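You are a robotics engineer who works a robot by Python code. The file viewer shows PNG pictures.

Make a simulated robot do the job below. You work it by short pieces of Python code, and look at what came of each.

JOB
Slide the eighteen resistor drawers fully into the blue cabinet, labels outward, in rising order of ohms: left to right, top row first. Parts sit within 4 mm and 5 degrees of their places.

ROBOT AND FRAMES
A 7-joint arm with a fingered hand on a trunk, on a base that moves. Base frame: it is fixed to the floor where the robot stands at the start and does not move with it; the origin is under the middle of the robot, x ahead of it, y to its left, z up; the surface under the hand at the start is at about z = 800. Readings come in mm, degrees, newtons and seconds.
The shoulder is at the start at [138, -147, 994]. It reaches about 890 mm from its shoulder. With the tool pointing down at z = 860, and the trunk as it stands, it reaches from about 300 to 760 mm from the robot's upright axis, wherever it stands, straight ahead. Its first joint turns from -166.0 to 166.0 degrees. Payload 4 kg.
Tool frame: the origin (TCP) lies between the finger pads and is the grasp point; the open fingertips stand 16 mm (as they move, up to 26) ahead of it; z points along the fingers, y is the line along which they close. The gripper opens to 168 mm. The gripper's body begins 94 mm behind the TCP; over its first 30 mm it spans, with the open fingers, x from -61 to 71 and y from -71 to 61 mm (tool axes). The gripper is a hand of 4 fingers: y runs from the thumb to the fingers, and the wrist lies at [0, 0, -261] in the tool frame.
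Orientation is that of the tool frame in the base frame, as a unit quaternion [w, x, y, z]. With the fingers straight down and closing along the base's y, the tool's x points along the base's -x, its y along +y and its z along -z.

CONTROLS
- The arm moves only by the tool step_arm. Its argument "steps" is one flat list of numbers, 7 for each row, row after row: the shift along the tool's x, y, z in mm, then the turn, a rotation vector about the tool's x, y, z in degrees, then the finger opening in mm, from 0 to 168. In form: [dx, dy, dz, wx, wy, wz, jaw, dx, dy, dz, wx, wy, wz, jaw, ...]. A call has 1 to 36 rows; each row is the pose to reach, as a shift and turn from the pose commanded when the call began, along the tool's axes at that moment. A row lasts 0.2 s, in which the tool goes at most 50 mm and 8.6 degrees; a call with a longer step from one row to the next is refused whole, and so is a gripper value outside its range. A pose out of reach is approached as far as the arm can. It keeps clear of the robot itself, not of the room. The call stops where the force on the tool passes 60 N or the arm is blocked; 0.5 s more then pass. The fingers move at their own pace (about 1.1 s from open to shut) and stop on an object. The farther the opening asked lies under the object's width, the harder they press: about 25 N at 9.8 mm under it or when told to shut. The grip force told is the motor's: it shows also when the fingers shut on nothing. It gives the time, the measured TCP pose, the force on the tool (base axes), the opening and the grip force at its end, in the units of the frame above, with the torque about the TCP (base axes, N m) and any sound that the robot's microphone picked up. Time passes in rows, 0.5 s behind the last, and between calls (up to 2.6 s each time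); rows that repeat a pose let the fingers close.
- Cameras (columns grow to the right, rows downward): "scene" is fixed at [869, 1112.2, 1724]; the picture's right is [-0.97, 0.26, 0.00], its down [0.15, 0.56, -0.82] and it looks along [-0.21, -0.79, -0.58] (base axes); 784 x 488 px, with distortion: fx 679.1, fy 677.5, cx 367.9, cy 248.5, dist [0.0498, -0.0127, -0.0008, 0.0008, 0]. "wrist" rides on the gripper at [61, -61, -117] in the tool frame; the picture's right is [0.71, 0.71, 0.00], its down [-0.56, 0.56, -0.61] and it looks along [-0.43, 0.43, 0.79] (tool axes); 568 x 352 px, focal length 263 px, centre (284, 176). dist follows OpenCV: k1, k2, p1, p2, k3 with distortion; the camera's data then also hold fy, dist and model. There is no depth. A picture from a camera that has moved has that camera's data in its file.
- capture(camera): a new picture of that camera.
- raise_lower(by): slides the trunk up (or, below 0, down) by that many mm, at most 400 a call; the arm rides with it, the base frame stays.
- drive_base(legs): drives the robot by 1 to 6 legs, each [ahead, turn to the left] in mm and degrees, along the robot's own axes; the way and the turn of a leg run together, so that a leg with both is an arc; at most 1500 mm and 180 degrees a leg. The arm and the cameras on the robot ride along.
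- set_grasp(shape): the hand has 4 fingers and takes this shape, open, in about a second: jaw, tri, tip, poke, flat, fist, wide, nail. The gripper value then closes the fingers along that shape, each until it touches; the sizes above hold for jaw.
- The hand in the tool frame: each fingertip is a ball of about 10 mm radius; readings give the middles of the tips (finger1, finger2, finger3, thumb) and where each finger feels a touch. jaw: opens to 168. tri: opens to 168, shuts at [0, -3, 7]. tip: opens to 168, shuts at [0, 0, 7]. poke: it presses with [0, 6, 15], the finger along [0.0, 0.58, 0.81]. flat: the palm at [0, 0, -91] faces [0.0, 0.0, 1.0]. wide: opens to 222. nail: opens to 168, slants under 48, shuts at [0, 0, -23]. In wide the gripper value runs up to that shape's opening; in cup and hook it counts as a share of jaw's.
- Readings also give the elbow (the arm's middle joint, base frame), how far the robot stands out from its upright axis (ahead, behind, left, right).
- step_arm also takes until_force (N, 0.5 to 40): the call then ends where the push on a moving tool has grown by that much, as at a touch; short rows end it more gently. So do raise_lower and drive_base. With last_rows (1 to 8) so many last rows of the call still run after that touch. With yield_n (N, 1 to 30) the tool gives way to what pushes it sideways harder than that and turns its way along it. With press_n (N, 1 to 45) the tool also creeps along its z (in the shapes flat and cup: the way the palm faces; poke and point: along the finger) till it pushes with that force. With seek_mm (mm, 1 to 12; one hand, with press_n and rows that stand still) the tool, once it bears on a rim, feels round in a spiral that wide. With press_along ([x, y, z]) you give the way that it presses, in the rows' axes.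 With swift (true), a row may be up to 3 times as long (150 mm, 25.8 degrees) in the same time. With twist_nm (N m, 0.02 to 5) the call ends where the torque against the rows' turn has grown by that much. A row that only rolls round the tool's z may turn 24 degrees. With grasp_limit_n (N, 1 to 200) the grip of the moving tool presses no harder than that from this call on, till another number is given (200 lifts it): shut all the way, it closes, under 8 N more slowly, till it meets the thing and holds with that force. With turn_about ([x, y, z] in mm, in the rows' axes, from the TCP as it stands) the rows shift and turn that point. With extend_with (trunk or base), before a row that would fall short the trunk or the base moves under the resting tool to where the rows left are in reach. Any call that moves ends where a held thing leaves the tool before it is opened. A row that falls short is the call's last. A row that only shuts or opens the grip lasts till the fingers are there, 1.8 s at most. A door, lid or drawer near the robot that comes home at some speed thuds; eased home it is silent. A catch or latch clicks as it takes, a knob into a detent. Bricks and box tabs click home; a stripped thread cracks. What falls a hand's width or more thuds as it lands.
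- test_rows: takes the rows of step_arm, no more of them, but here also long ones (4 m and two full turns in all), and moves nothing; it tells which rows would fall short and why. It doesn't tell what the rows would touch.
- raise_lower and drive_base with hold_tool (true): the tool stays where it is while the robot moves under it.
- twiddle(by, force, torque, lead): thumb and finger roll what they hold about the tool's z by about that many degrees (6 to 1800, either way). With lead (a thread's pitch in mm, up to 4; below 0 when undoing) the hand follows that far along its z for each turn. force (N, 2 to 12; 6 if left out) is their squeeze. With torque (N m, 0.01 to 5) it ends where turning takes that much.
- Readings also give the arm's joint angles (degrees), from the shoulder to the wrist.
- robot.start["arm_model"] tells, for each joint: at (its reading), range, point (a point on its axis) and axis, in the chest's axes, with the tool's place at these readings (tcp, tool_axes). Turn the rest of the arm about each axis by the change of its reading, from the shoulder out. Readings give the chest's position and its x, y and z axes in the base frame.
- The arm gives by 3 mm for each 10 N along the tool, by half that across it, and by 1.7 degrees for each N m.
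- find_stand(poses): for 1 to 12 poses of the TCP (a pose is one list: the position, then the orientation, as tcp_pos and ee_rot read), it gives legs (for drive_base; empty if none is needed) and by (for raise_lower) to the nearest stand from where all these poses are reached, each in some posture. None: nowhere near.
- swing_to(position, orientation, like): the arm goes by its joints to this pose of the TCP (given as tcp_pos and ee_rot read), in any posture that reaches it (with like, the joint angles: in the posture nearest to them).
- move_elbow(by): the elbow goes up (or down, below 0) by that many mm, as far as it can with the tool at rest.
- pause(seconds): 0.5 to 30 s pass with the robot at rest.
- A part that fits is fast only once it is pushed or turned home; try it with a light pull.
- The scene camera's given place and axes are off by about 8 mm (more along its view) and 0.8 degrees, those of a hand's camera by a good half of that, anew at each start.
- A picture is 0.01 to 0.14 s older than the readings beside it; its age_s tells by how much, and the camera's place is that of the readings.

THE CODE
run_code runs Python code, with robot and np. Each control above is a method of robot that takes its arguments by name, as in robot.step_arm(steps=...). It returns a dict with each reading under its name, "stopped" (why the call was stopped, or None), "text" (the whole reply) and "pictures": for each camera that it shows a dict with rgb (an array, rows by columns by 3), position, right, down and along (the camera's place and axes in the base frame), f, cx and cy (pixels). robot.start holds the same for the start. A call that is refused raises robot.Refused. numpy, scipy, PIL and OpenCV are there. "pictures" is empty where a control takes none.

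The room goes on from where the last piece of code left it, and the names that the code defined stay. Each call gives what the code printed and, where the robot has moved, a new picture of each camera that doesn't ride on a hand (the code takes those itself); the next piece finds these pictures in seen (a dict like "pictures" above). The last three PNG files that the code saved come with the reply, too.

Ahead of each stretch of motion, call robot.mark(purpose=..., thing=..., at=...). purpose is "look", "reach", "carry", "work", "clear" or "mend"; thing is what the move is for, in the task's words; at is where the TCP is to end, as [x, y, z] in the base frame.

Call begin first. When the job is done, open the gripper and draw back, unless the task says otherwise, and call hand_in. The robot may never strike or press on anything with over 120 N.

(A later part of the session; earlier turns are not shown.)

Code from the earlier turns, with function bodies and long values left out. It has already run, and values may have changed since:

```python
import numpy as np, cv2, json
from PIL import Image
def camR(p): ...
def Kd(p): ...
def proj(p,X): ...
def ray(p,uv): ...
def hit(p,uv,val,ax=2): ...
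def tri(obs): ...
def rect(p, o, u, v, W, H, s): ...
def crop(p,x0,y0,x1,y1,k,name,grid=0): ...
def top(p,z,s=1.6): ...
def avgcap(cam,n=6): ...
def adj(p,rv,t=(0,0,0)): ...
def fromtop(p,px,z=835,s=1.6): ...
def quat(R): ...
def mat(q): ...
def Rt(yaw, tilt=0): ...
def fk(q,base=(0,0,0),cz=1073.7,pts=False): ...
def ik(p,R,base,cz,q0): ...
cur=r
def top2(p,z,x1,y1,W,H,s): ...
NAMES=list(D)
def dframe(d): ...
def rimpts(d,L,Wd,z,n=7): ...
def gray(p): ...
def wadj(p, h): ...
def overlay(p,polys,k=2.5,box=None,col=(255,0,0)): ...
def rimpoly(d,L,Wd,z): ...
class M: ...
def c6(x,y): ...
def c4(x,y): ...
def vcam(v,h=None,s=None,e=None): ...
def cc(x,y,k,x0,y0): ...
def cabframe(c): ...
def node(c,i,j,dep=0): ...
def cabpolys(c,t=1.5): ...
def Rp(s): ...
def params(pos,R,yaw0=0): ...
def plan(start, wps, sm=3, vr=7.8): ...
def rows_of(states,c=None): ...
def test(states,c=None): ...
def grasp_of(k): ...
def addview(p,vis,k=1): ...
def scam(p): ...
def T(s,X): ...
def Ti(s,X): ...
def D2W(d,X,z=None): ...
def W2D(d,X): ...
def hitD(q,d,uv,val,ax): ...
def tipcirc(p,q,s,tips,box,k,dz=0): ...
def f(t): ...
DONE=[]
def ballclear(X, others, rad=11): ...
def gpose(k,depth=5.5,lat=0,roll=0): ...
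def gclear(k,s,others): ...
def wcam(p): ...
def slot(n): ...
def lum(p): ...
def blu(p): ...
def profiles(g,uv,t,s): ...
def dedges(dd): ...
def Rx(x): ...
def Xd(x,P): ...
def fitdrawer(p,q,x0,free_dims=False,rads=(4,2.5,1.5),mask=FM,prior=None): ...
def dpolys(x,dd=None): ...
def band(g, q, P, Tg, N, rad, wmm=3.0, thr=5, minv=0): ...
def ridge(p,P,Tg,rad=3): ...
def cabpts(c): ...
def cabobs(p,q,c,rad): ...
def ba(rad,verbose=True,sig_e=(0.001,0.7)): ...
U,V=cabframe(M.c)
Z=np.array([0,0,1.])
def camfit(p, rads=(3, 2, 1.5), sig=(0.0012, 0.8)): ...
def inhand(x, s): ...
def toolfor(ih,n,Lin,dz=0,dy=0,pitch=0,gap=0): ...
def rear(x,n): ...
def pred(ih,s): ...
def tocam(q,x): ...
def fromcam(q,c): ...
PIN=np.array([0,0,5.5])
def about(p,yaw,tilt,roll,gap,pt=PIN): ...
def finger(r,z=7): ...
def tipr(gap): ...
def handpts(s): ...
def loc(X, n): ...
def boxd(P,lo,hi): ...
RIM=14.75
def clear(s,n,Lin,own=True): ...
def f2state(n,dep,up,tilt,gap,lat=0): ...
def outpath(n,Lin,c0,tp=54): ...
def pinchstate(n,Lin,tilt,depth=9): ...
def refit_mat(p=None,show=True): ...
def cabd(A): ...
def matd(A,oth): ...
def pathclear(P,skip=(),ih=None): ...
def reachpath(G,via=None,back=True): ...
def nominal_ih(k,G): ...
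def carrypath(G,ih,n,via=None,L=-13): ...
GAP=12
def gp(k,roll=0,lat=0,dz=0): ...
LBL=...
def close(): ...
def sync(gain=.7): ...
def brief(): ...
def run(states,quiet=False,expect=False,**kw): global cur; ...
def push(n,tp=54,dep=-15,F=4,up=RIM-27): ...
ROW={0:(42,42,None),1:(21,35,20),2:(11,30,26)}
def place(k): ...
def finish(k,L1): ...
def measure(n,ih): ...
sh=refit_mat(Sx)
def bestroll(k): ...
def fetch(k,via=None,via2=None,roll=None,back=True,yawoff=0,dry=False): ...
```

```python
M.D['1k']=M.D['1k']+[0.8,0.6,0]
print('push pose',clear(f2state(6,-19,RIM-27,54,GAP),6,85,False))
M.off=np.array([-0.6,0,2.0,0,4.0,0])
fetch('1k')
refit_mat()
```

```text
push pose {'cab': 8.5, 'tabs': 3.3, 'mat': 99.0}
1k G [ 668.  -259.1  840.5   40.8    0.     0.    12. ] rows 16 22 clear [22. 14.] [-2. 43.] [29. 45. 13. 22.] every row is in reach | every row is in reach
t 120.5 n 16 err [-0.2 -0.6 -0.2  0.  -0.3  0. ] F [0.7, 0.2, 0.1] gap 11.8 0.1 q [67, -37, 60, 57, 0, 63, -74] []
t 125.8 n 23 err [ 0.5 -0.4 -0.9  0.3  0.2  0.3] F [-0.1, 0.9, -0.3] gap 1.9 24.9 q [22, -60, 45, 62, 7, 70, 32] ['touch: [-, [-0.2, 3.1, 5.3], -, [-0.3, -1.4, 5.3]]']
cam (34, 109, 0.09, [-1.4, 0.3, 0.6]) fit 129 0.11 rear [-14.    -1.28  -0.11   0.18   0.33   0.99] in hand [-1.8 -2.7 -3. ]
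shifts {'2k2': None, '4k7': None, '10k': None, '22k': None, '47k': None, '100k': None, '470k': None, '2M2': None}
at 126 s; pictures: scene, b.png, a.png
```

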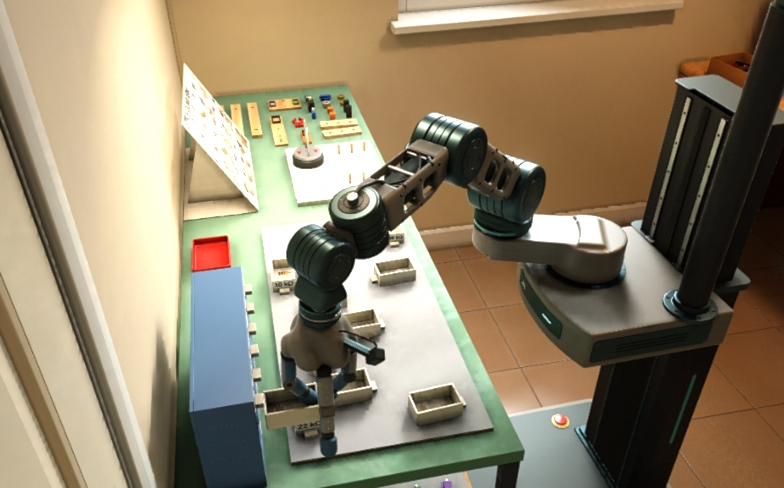

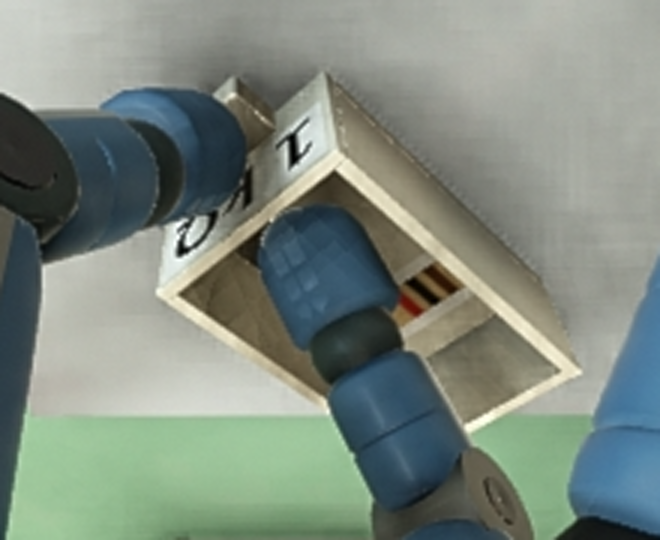

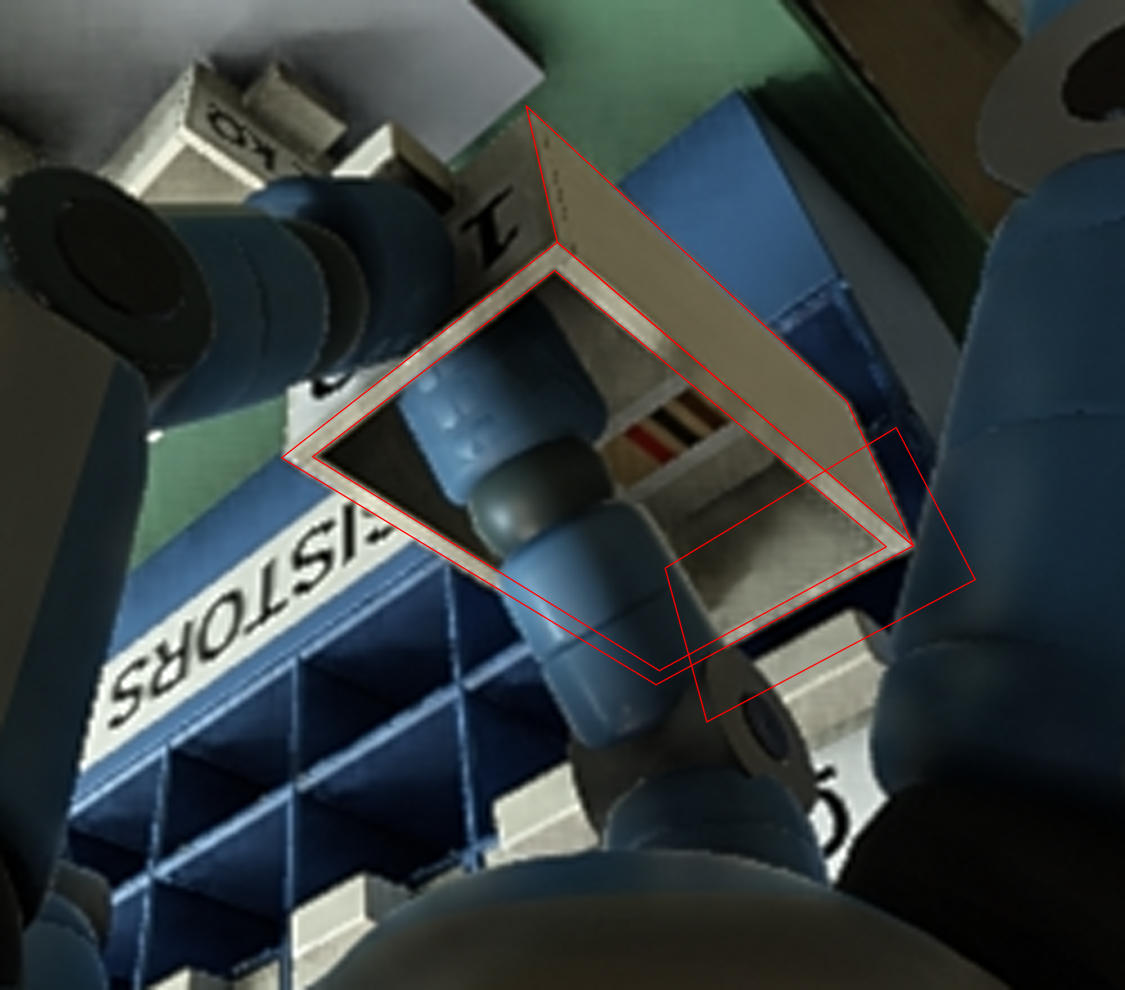

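```python
def outpath(n,Lin,c0,tp=54):
    f=Lin-85;b0=T(c0,[0,10,7]);b=loc(b0,n);dr=0 if Lin>=42 else 2.0/Lin*(97-Lin)
    r1=about(b0+U*1.5+Z*2,c0[3],c0[4],c0[5],GAP,np.array([0,tipr(7),7]))
    rel=about(b0+U*2.5+Z*6,c0[3],c0[4],c0[5],GAP,np.array([0,tipr(GAP),7]))
    p1=f2state(n,b[0]+1.5,RIM+16,c0[4]+3,GAP,b[1])
    p2=f2state(n,f-26,RIM+14,tp-12,GAP)
    p3=f2state(n,f-34,RIM-27-dr,tp,GAP)
    p4=f2state(n,f-28,RIM-27-dr,tp,GAP)
    return np.vstack([r1,rel,plan(rel,[(p1,13),(p2,20),(p3,22),(p4,10)],sm=2)])
def mins(P,n,L,own=True):
    cl=[clear(s,n,L,own) for s in P];return {k:min(c[k] for c in cl) for k in cl[0]}
def slide(k):
    n=NAMES.index(k);L0,L1,tl=ROW[n//6];ih=M.ih
    robot.mark(purpose='work',thing=LBL[k],at=f2state(n,-20,RIM-27,54,GAP)[:3].round().tolist())
    a=toolfor(ih,n,-4,dz=.2);b=toolfor(ih,n,L0,dz=.2)
    if run(plan(M.cmd,[(a,5),(b,5)],sm=1),until_force=4)['stopped']: return False
    if tl:
        p0=T(M.cmd,PIN);c0=M.cmd.copy();N=max(3,int(np.ceil((L1-L0)/5)))
        st=[about(p0+U*(L1-L0)*f,c0[3],c0[4]+(tl-c0[4])*f,c0[5],0) for f in np.arange(1,N+1)/N]
        if run(st,until_force=5,grasp_limit_n=6)['stopped']: return False
        M.Wt=robot.capture(camera='wrist')['pictures']['wrist']
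    sync(.4)
    P=outpath(n,L1,M.cmd);print('way out',mins(P,n,L1))
    if run(P)['stopped']: return False
    M.held=None;M.So=robot.capture(camera='scene')['pictures']['scene'];M.Wo=robot.capture(camera='wrist')['pictures']['wrist']
    return True
def home(k):
    n=NAMES.index(k);ok=push(n)
    if ok: DONE.append(k)
    M.Wp=robot.capture(camera='wrist')['pictures']['wrist']
    print('HOME' if ok else 'NOT HOME',k);return ok
def place(k): return slide(k) and home(k)
slide('1k')
crop(M.Wt,200,80,450,300,4,'a.png');crop(M.So,225,330,365,470,7,'b.png');crop(M.Wo,200,60,450,280,4,'c.png');
```

```text
t 127.8 n 8 err [ 1.9  0.7 -0.6 -0.  -0.2  0.2] F [-0.6, -0.3, -0.9] gap 1.8 24.8 q [14, -50, 49, 54, 11, 74, 26] ['touch: [-, [0.0, 1.2, 5.0], -, [0.4, -0.7, 5.2]]']
t 129.1 n 3 err [ 0.5 -1.6 -1.2  0.1  0.1 -0.2] F [0.3, 0.3, -0.5] gap 1.0 6.5 q [22, -65, 43, 68, 25, 52, 23] ['touch: [-, [-0.2, 2.4, 4.2], -, [0.2, -2.2, 8.0]]']
way out {'cab': 4.1, 'tabs': 2.3, 'wall': 1.8, 'tab': -0.1, 'mat': 99.0}
t 131.5 n 10 err [ 0.9  0.7  1.5 -0.   0.1 -0. ] F [0.2, -0.6, -0.3] gap 13.0 0.1 q [38, -102, 47, 94, 48, 6, 46] []
at 132 s; pictures: scene, a.png, b.png, c.png
```

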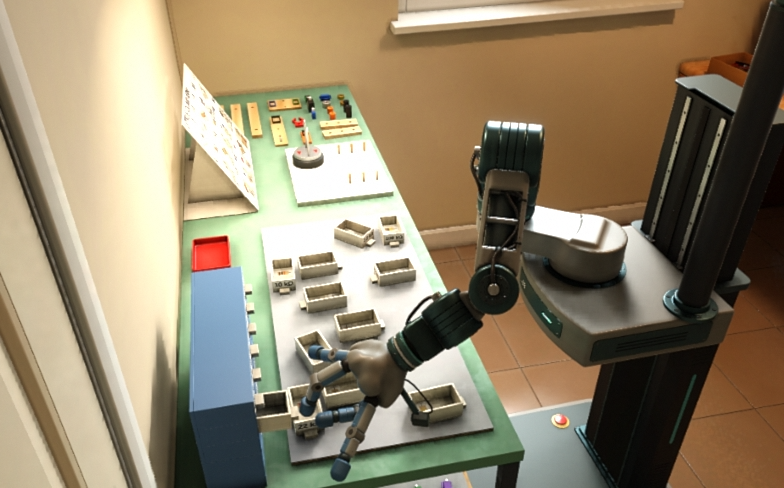

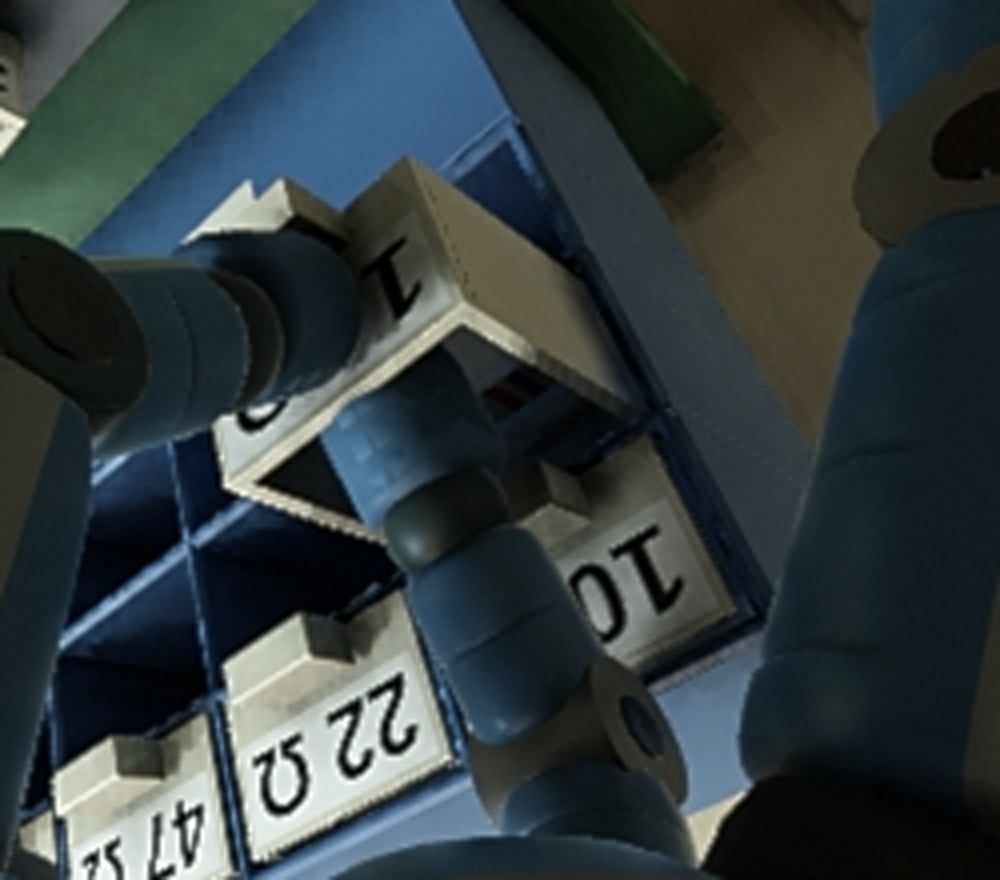

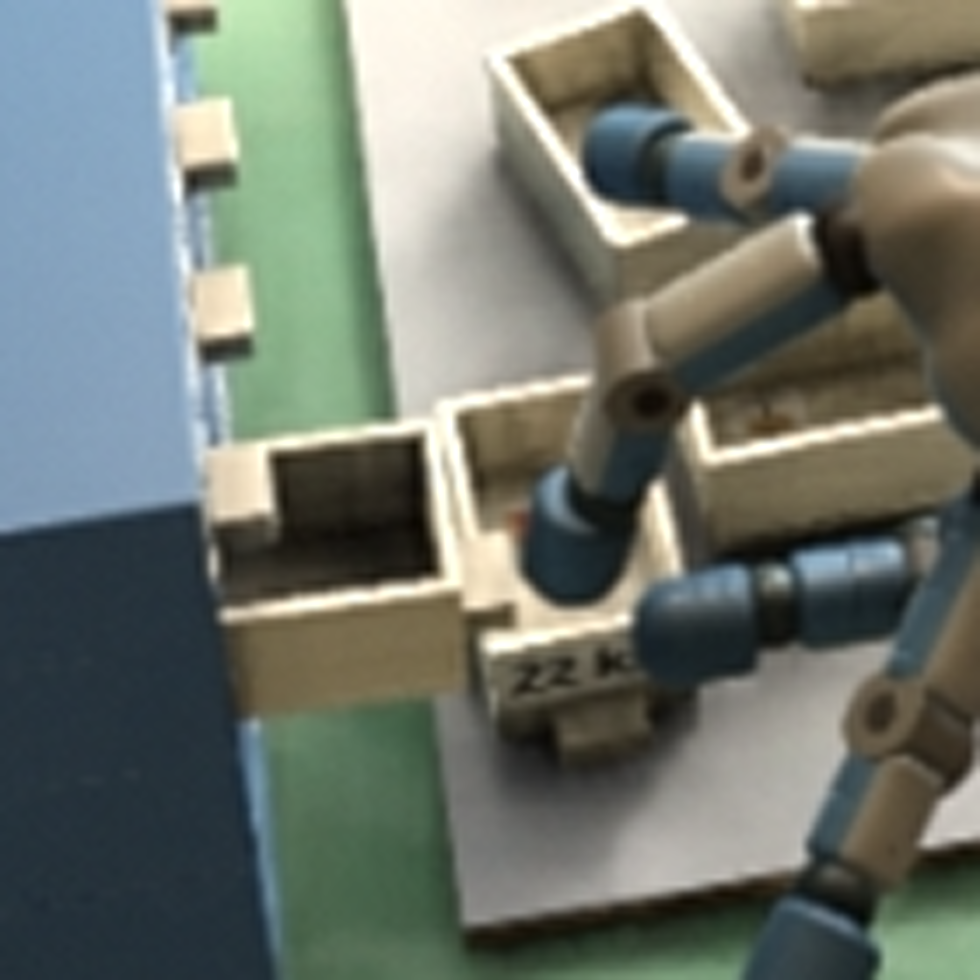

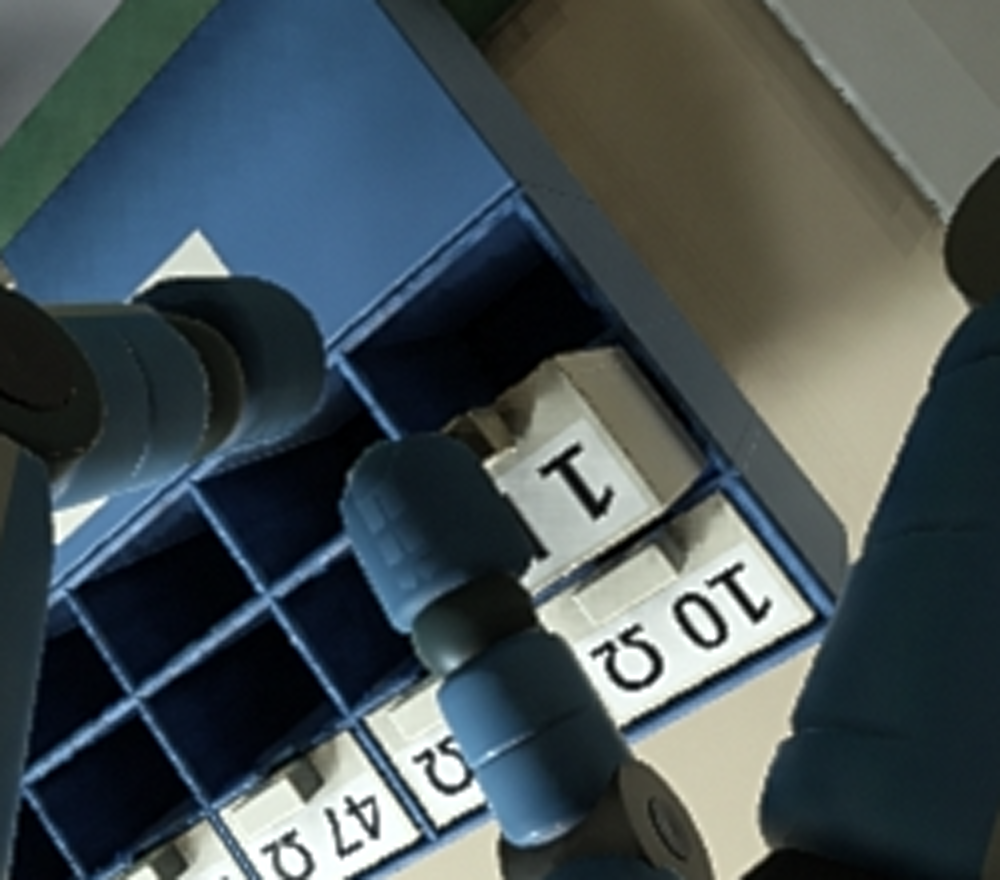

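```python
if home('1k'):
    crop(M.Wp,200,60,450,280,3,'c.png')
    refit_mat()
    fetch('2k2')
    refit_mat()
```

```text
touch F [-3.7, -0.1, -1.1] ['touch: [-, [0.1, 17.9, 13.5], -, -]', "stopped in row 13: the force on the tool changed by as much as was asked; the commanded pose now lies on the row's line, as far along as the tool got"]
ball at [-21.4   1.7 -13.3]
HOME 1k
shifts {'4k7': None, '10k': [-1.0, -0.4, -2.4], '22k': [-0.1, 1.5, -0.4], '100k': [-2.5, -4.1, -0.3], '2M2': None, '4M7': None}
2k2 G [ 520.  -189.8  840.5  -48.8    0.     2.    12. ] rows 22 20 clear [27.  6.] [-2. 22.] [29. 32. 13. 18.] every row is in reach | every row is in reach
t 139.7 n 22 err [ 0.3 -0.3 -0.  -0.1 -0.4  0.1] F [-0.5, 0.7, 0.2] gap 12.6 0.1 q [88, -59, 36, 103, -3, 40, 19] []
t 145.2 n 21 err [ 0.9  1.3  0.6  0.2 -0.   0.1] F [0.2, 0.1, 0.1] gap 0.8 25.1 q [30, -62, 40, 69, 1, 66, 32] ['touch: [-, [0.2, 2.1, 5.8], -, [0.1, -0.2, 6.3]]']
cam (36, 128, 0.09, [-2.0, 0.9, 1.2]) fit 90 0.1 rear [-11.22  -0.23   5.94   1.04  -4.58   0.64] in hand [-2.9 -1.3 -0.7]
shifts {'4k7': None, '10k': None, '22k': None, '47k': None, '100k': [-0.8, -0.8, 2.6], '470k': None, '1M': None, '2M2': None}
at 145 s; pictures: scene, c.png, b.png, a.png
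```

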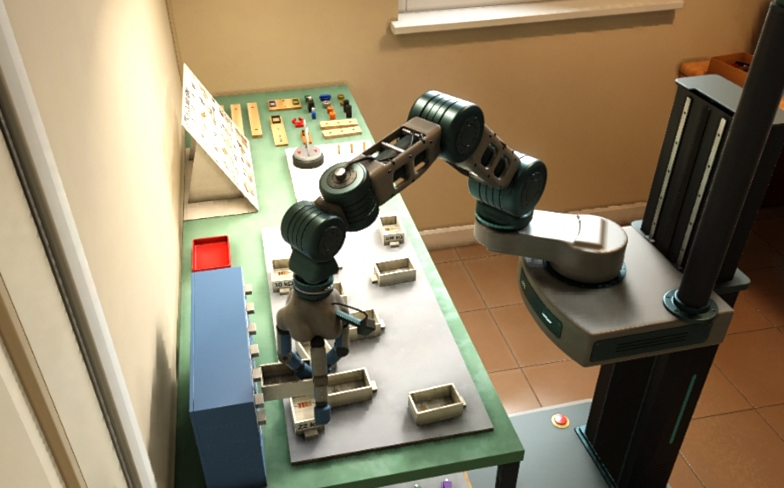

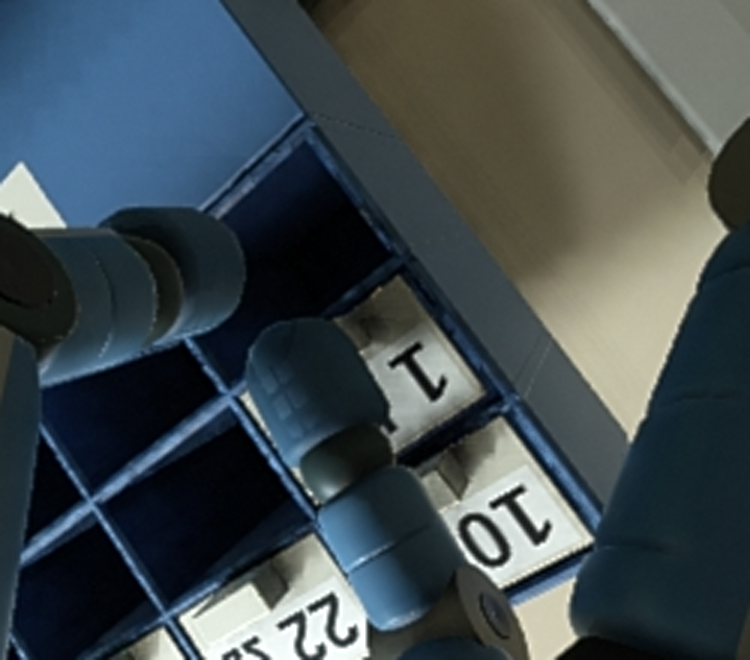

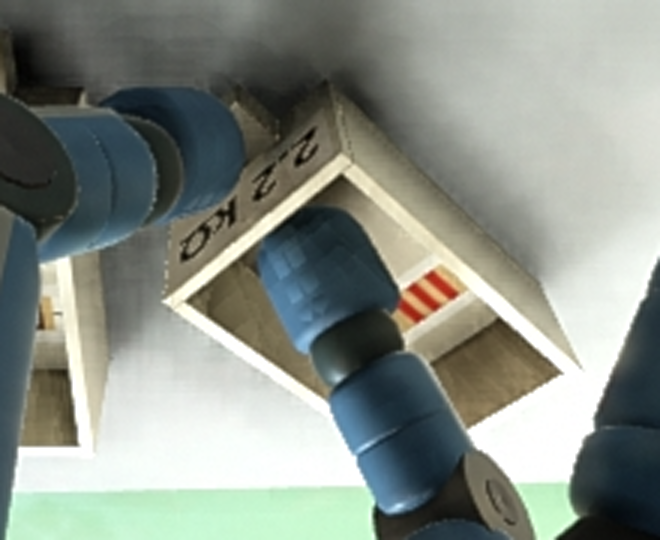

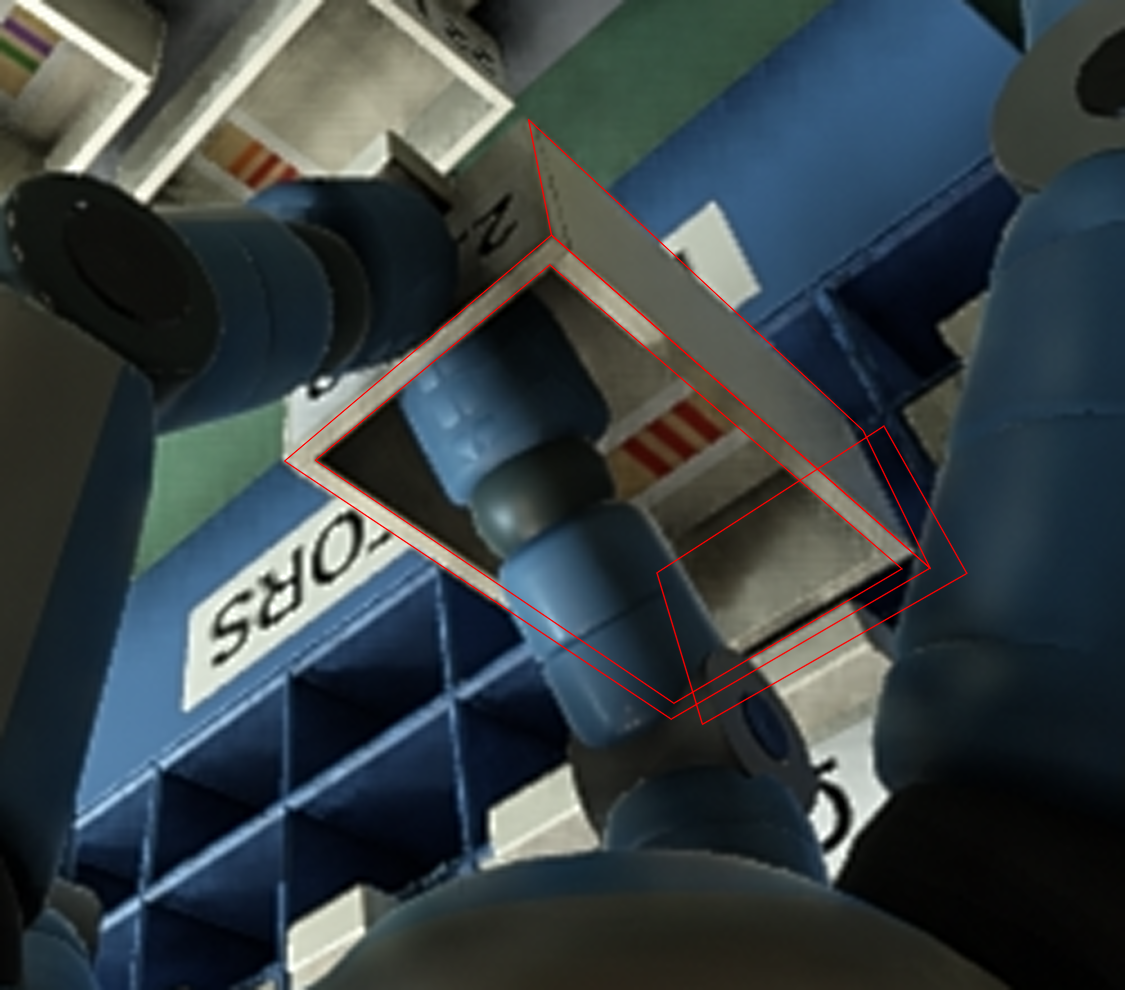

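```python
def measure(n,ih,dosync=True):
    if dosync: sync(.6)
    p=avgcap('wrist',4);q,info=camfit(p);x0=pred(ih,M.cmd);sol=[]
    x0[:3]+=(np.array(cur['tcp_pos'])-M.cmd[:3]+np.array(info[3]))*.7
    pr=lambda x:[(x[4]-x0[4])/1.2,(x[3]-x0[3])/1.5,(x[5]-x0[5])/1.5]
    for dz in(0,-1.5,1.5):
        for dp in(0,-1,1):
            for dy in(0,-2,2):
                x=x0.copy();x[2]+=dz;x[4]+=dp;x[1]+=dy
                x,i=fitdrawer(p,q,x,rads=(3,2,1.3),prior=pr)
                sol.append((i['n']*(1-min(i['med'],.5))-3*abs(x[4]-x0[4]),x,i))
    _,x,i=max(sol,key=lambda s:s[0]);M.x=x[:6];M.ih=inhand(x,M.cmd);M.q=q;M.ihn=ih
    R=np.array([rear(s[1],n) for s in sol]);agree=int((np.abs(R[:,1:3]-rear(x,n)[1:3]).max(1)<.7).sum())
    print('cam',info,'fit',i['n'],round(i['med'],2),'agree',agree,'/27 rear',rear(x,n),'in hand',M.ih[1].round(1))
    c=overlay(q,dpolys(x)+[cabpolys(M.c)[(n%6)*3+n//6]],4.5,(190,100,440,320))
    Image.fromarray(c).save('a.png')
G=gp('2k2',2);measure(7,nominal_ih('2k2',G),False)
```

```text
cam (36, 128, 0.09, [-2.0, 0.9, 1.2]) fit 104 0.09 agree 9 /27 rear [-12.48  -1.63   1.74  -0.04  -1.12   0.49] in hand [-2.6 -1.8 -1.7]
at 145 s; pictures: a.png
```

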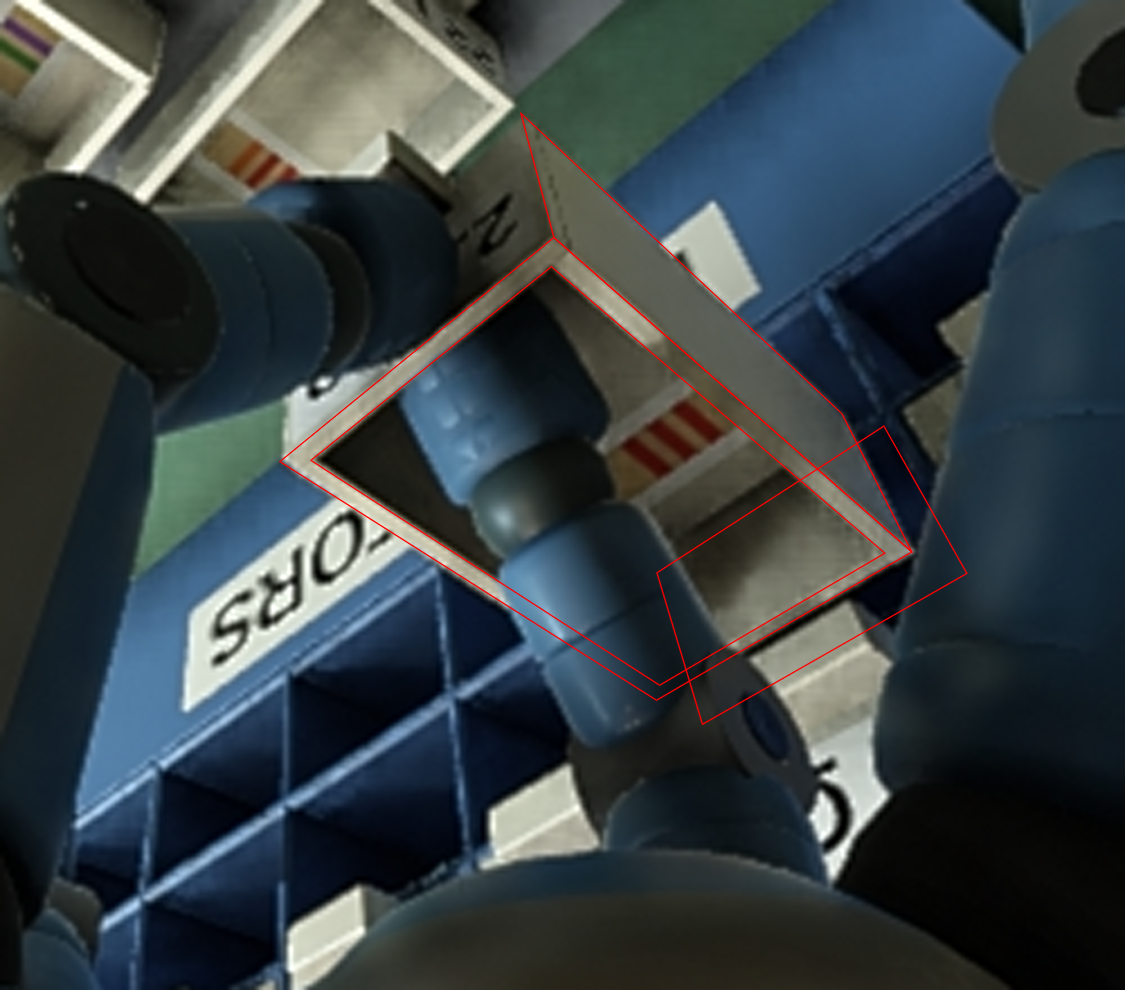

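```python
carrypath.__defaults__=(None,-17)
M.off=np.array([-0.6,0,2.0,0,3.7,0])
if place('2k2'):
    crop(M.Wp,200,60,450,280,3,'c.png')
    refit_mat()
    fetch('4k7')
    refit_mat()
```

```text
t 147.0 n 7 err [ 1.  -1.3 -0.5  0.1 -0.   0. ] F [0.8, 0.0, -0.8] gap 0.8 24.8 q [24, -53, 46, 60, 0, 71, 30] ['touch: [-, [0.1, 2.0, 4.9], -, [1.0, -1.8, 5.2]]']
t 148.1 n 3 err [ 2.5 -1.7 -0.4 -0.1  0.2  0.1] F [0.3, 0.1, -1.2] gap 0.9 6.5 q [35, -72, 40, 73, 17, 49, 24] ['touch: [-, [-0.3, 2.7, 4.1], -, [0.3, -1.5, 7.8]]']
way out {'cab': 5.0, 'tabs': 2.9, 'wall': 2.2, 'tab': 1.5, 'mat': 99.0}
t 150.6 n 10 err [-0.2 -1.5  1.1 -0.4 -0.   0.4] F [0.2, 0.4, 0.2] gap 11.4 0.2 q [46, -106, 43, 102, 44, 0, 46] []
touch F [-2.9, 0.7, -0.2] ['touch: [-, [0.6, 18.0, 13.7], -, -]', "stopped in row 13: the force on the tool changed by as much as was asked; the commanded pose now lies on the row's line, as far along as the tool got"]
ball at [-21.6   1.  -12.7]
HOME 2k2
shifts {'4k7': None, '10k': [-1.0, -0.3, -2.3], '22k': None, '100k': [-2.4, -4.2, 0.0], '470k': None, '1M': None, '4M7': None}
4k7 G [ 616.2 -118.1  840.5   -1.2    0.     5.    12. ] rows 18 17 clear [24. 13.] [-2. 36.] [33. 48. 17. 12.] every row is in reach | every row is in reach
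t 158.1 n 18 err [ 0.  -0.6 -0.1  0.2 -0.1  0.1] F [-1.2, -0.6, -0.3] gap 11.4 0.0 q [75, -55, 41, 93, -7, 48, -16] []
t 162.5 n 18 err [-0.  -1.4 -1.   0.   0.   0.3] F [-0.9, 0.3, -1.1] gap 0.7 24.6 q [37, -62, 35, 78, -6, 61, 32] ['touch: [-, [0.6, 1.9, 6.4], -, [-0.8, -1.3, 5.4]]']
cam (30, 106, 0.1, [-1.7, 0.1, -0.1]) fit 108 0.15 agree 18 /27 rear [-17.93  -1.06  -2.73   0.2    1.47   0.46] in hand [-0.1 -2.1 -2.1]
shifts {'10k': None, '47k': None, '100k': [-2.2, -4.3, 0.2], '470k': None, '2M2': None}
at 162 s; pictures: scene, c.png, b.png, a.png
```

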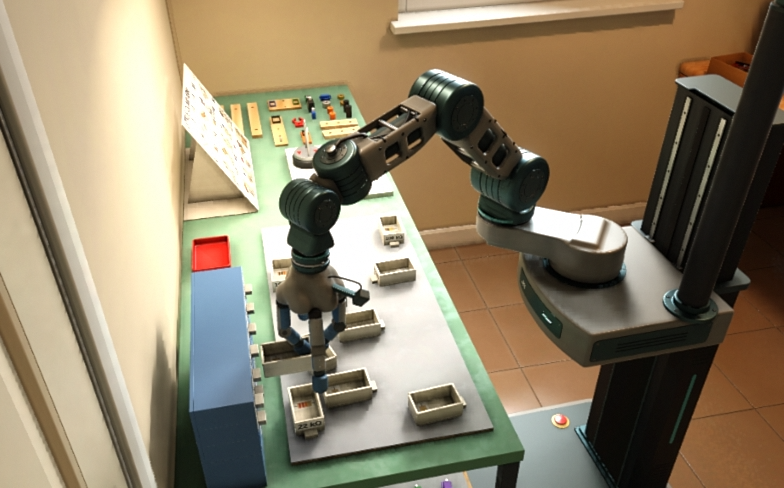

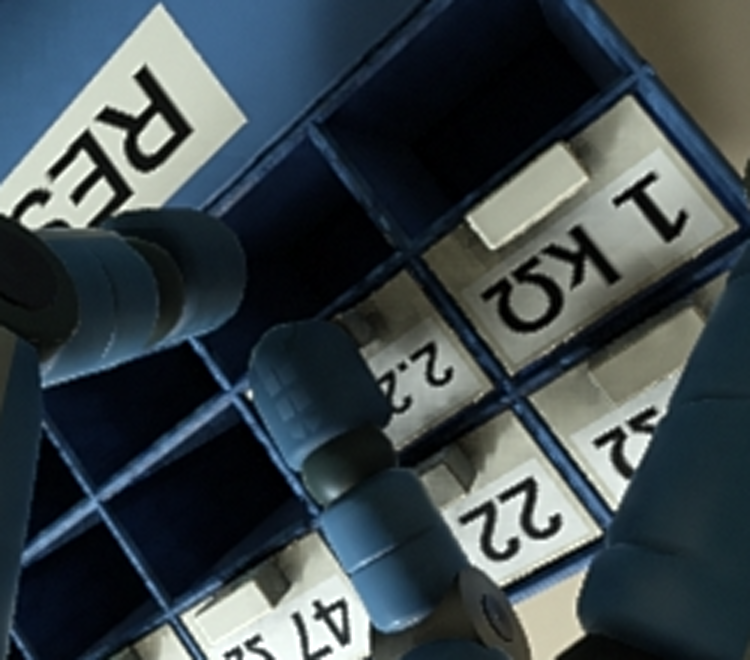

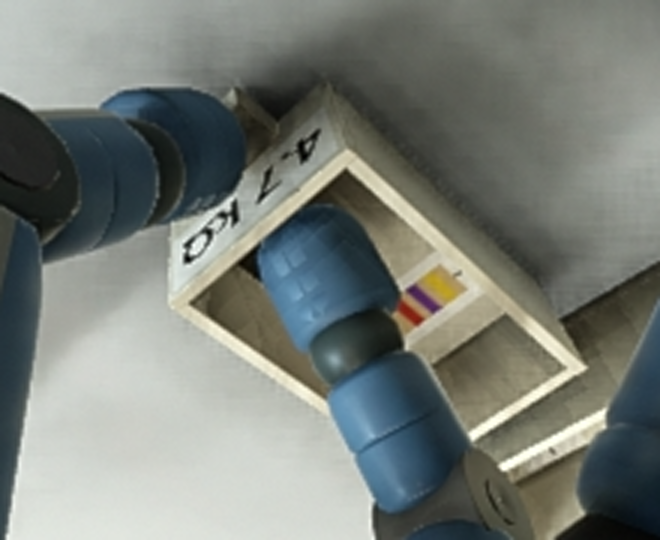

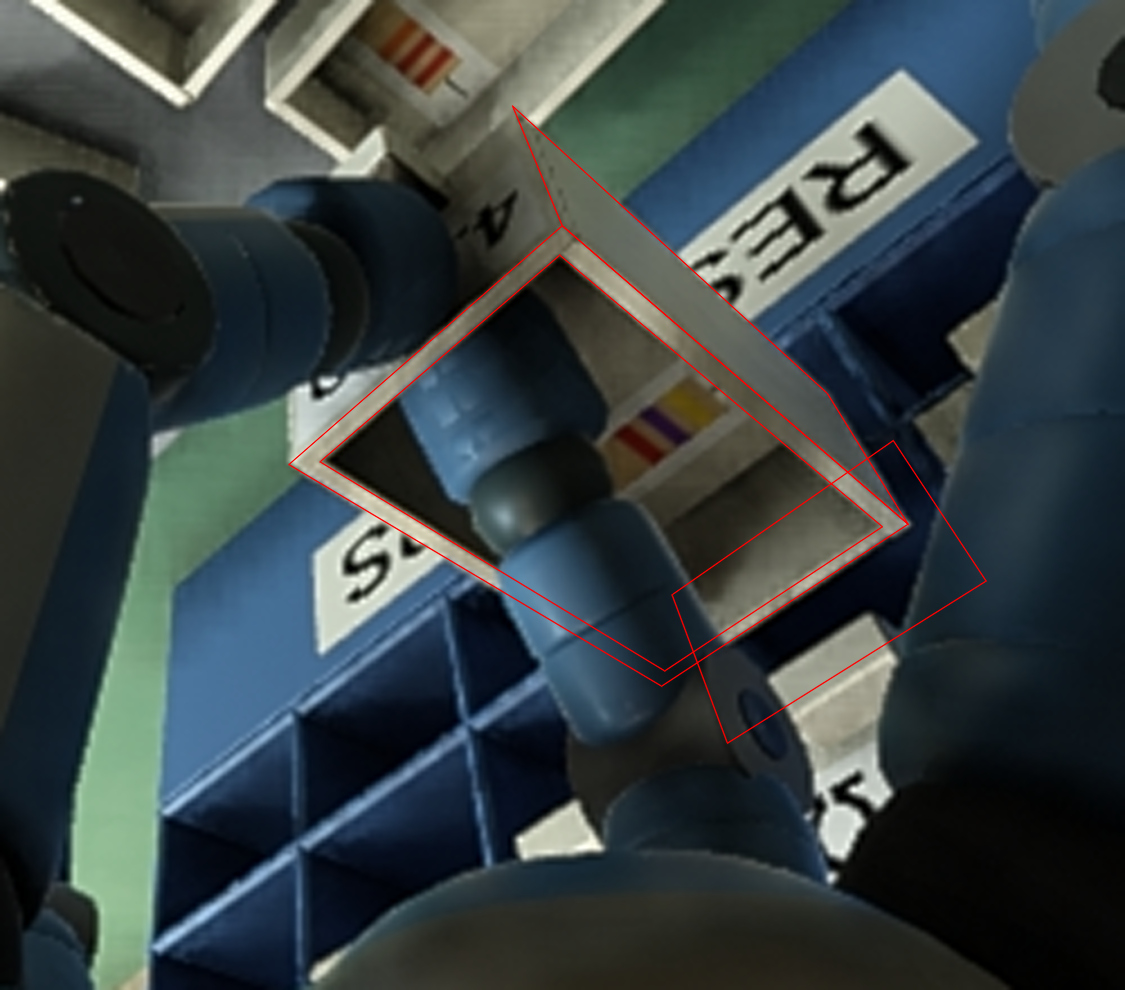

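```python
if place('4k7'):
    crop(M.Wp,200,60,450,280,3,'c.png')
    refit_mat()
    Image.fromarray(overlay(wcam(M.Wg),[rimpoly(M.D[k],*M.dim) for k in('10k','4k7','47k')],2.5)).save('a.png')
    fetch('10k',dry=True)
```

```text
t 164.6 n 8 err [-1.4  0.   0.7 -0.  -0.2  0.1] F [-0.6, -0.1, 0.0] gap 0.7 24.3 q [32, -56, 40, 70, -5, 64, 29] ['touch: [-, [0.6, 1.9, 5.2], -, [0.3, -1.6, 5.9]]']
t 165.7 n 3 err [1.  0.2 1.8 0.2 0.3 0.1] F [0.1, 0.6, -1.5] gap 0.0 6.7 q [41, -71, 35, 82, 8, 44, 23] ['touch: [-, [-0.1, 2.9, 5.2], -, [0.1, -1.3, 7.7]]']
way out {'cab': 5.2, 'tabs': 3.2, 'wall': 2.3, 'tab': 2.1, 'mat': 99.0}
t 168.0 n 10 err [ 0.1 -0.8 -0.4 -0.2 -0.   0.2] F [-0.3, 0.4, 1.7] gap 10.9 0.0 q [52, -106, 39, 110, 42, -6, 45] []
touch F [-1.0, 0.0, -1.2] ['touch: [-, [0.0, 18.8, 12.9], -, -]', "stopped in row 13: the force on the tool changed by as much as was asked; the commanded pose now lies on the row's line, as far along as the tool got"]
ball at [-20.8   0.1 -12.5]
HOME 4k7
shifts {'10k': None, '100k': [-2.0, -0.7, 0.2], '470k': None, '1M': None, '2M2': None}
10k G [743.  -65.7 840.5 -96.7   0.    0.   12. ] rows 21 19 clear [-11.  14.] [-11.  39.] [-11.  45.  17.  30.] every row is in reach | every row is in reach
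[[ -1.   9.  17.  19.   8.  -5. -11. -11. -11. -11. -11. -11.   2.   4.   5.  35.  57.  61.  61.  61.  61.]
 [ 48.  51.  53.  54.  56.  54.  51.  47.  43.  46.  54.  61.  53.  50.  48.  46.  45.  39.  28.  18.  14.]]
[[ 61.  61.  61.  51.  31.  27.  16. -11. -11. -11.   3.  19.  37.  49.  51.  51.  45.  36.  33.]
 [ 19.  31.  45.  49.  50.  52.  55.  61.  70.  70.  70.  74.  79.  84.  89.  94.  96.  96.  96.]
 [163. 163. 162. 153. 133. 112.  94.  82.  71.  53.  29.  23.  25.  27.  32.  34.  29.  20.  17.]
 [  2.  16.  34.  34.  30.  34.  38.  43.  50.  58.  58.  63.  67.  72.  77.  81.  83.  83.  83.]]
at 171 s; pictures: scene, c.png, a.png
```

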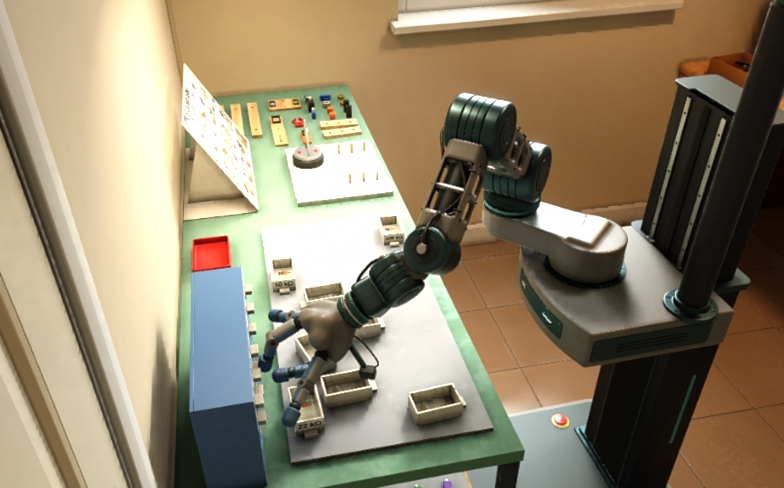

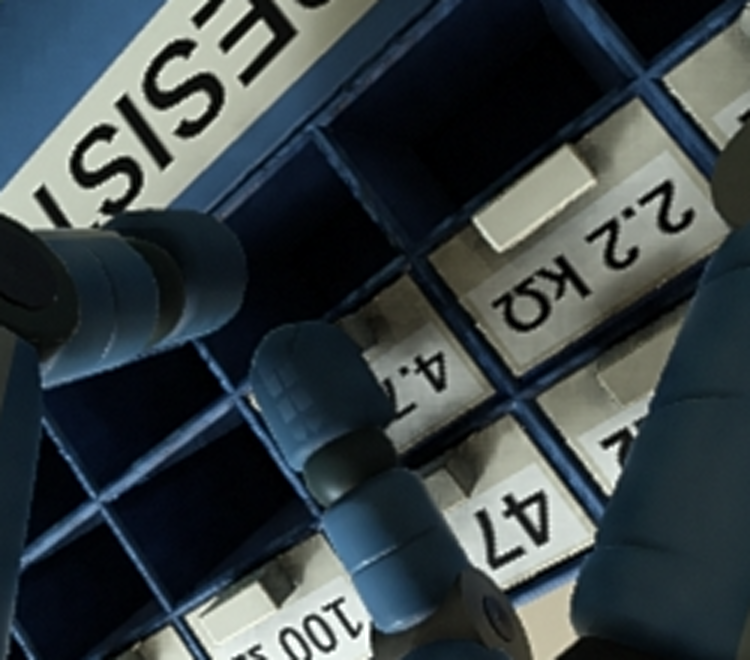

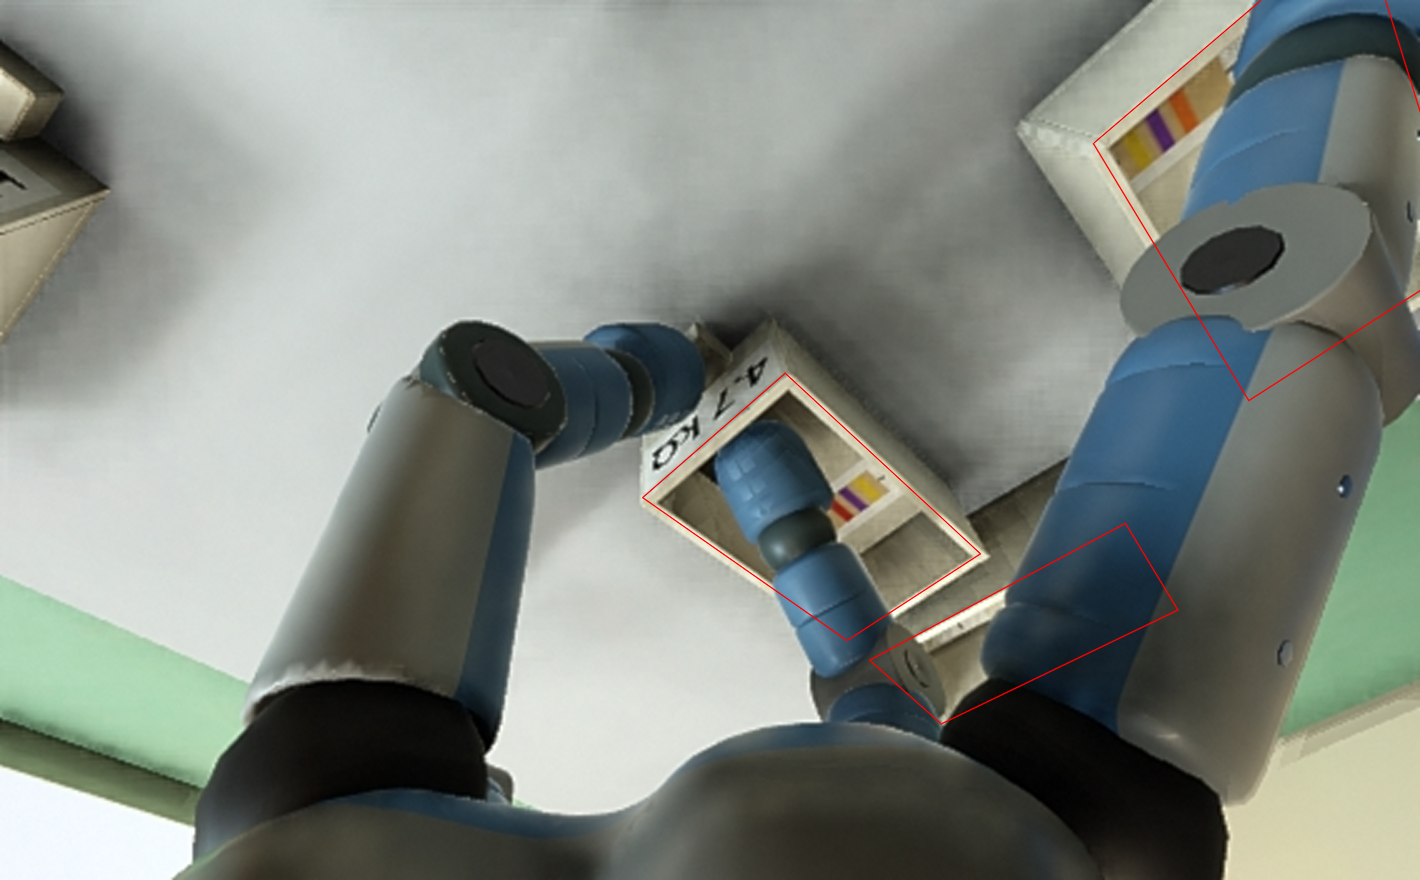

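```python
def findvia(make,A,B,k,ih=None,need=20,skip0=3,skip1=4):
    best=None
    for f in(.35,.5,.65):
        for dx in(0,-25,-50,-75,-100):
            for fr in(.2,.35,.5,.65,.8):
                v=np.r_[A[:3]+(B[:3]-A[:3])*f+U*dx,A[3:6]+(B[3:6]-A[3:6])*fr,B[6]];v[2]=max(v[2],895)
                P=make(v);c=pathclear(P,[k],ih)[skip0:-skip1]
                if c.min()<need: continue
                cost=len(P)+np.linalg.norm(np.diff(P[:,:3],axis=0),axis=1).sum()/40+abs(f-fr)
                if best is None or cost<best[0]: best=(cost,v)
    return None if best is None else best[1]
def autovias(k,roll=None,yawoff=0,need=18):
    n=NAMES.index(k);G=gp(k,bestroll(k) if roll is None else roll);G[3]+=yawoff;a=G.copy();a[2]+=48;ih=nominal_ih(k,G)
    v1=None if pathclear(reachpath(G),[k])[3:-4].min()>=need else findvia(lambda v:reachpath(G,v),M.cmd,a,k,need=need)
    a[6]=0;pre=toolfor(ih,n,-39)
    v2=None if pathclear(carrypath(G,ih,n),[k],ih)[3:-4].min()>=need else findvia(lambda v:carrypath(G,ih,n,v),a,pre,k,ih,need=need)
    print(None if v1 is None else v1.round(),None if v2 is None else v2.round());return v1,v2
v1,v2=autovias('10k');fetch('10k',v1,v2,dry=True)
```

```text
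None [660.  40. 911. -64.   1.  -0.   0.]
10k G [743.  -65.7 840.5 -96.7   0.    0.   12. ] rows 21 19 clear [-11.  14.] [-11.  39.] [21. 41. 17. 28.] every row is in reach | every row is in reach
[[ -1.   9.  17.  19.   8.  -5. -11. -11. -11. -11. -11. -11.   2.   4.   5.  35.  57.  61.  61.  61.  61.]
 [ 48.  51.  53.  54.  56.  54.  51.  47.  43.  46.  54.  61.  53.  50.  48.  46.  45.  39.  28.  18.  14.]]
[[ 61.  61.  61.  51.  36.  53.  21.  29.  40.  45.  51.  58.  67.  69.  62.  55.  45.  36.  33.]
 [ 19.  31.  45.  45.  41.  44.  48.  53.  58.  63.  68.  74.  78.  83.  88.  94.  96.  96.  96.]
 [163. 163. 163. 155. 143. 137. 139. 141. 126.  96.  73.  62.  54.  48.  43.  38.  29.  20.  17.]
 [  2.  16.  34.  32.  28.  32.  35.  38.  42.  48.  56.  60.  65.  71.  77.  81.  83.  83.  83.]]
at 171 s; pictures: scene
```

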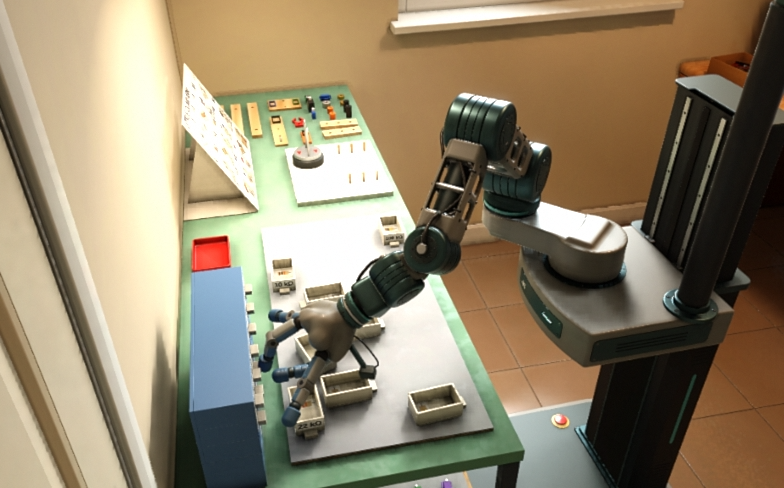

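```python
G=gp('10k');a=G.copy();a[2]+=48
for v in ([715,70,905,-35,25,0,GAP],[700,60,905,-45,22,0,GAP],[730,20,900,-35,18,0,GAP],[690,40,900,-55,18,0,GAP]):
    P=reachpath(G,np.array(v,float));print(v,len(P),pathclear(P,['10k'])[:,0].round(0))
for v in ([715,10,905,-45,1,0,0],[700,0,905,-60,1,0,0],[725,-30,900,-50,1,0,0]):
    ih=nominal_ih('10k',G);P=carrypath(G,ih,9,np.array(v,float));print(v,len(P),pathclear(P,['10k'],ih).min(1).round(0))
```

```text
[715, 70, 905, -35, 25, 0, 12] 21 [ -1.  11.  24.  34.  36.  35.  33.  27.  13.  -3. -11.   0.  29.  19.  16.  41.  58.  61.  61.  61.  61.]
[700, 60, 905, -45, 22, 0, 12] 21 [-1. 11. 24. 34. 35. 32. 30. 29. 25. 14. -3. -4. 26. 25. 16. 41. 58. 61. 61. 61. 61.]
[730, 20, 900, -35, 18, 0, 12] 22 [ -1.  10.  20.  26.  30.  25.  21.  17.  11.  -1. -11.   2.  25.  31.  17.  25.  46.  59.  61.  61.  61.  61.]
[690, 40, 900, -55, 18, 0, 12] 21 [-1. 11. 23. 33. 32. 28. 25. 23. 21. 20. 11. -3. 25. 33. 18. 40. 58. 61. 61. 61. 61.]
[715, 10, 905, -45, 1, 0, 0] 19 [ 2. 16. 34. 37. 34. 31. 29. 30.  7. -5. 11. 26. 30. 31. 34. 35. 29. 20. 17.]
[700, 0, 905, -60, 1, 0, 0] 19 [ 2. 16. 34. 36. 32. 30. 30. 22.  1. 12. 23. 36. 38. 36. 36. 36. 29. 20. 17.]
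[725, -30, 900, -50, 1, 0, 0] 19 [ 2. 16. 35. 39. 39. 37. 36. 35. 32.  3.  3. 20. 24. 27. 31. 34. 29. 20. 17.]
at 171 s; pictures: none, as the robot has not moved
```

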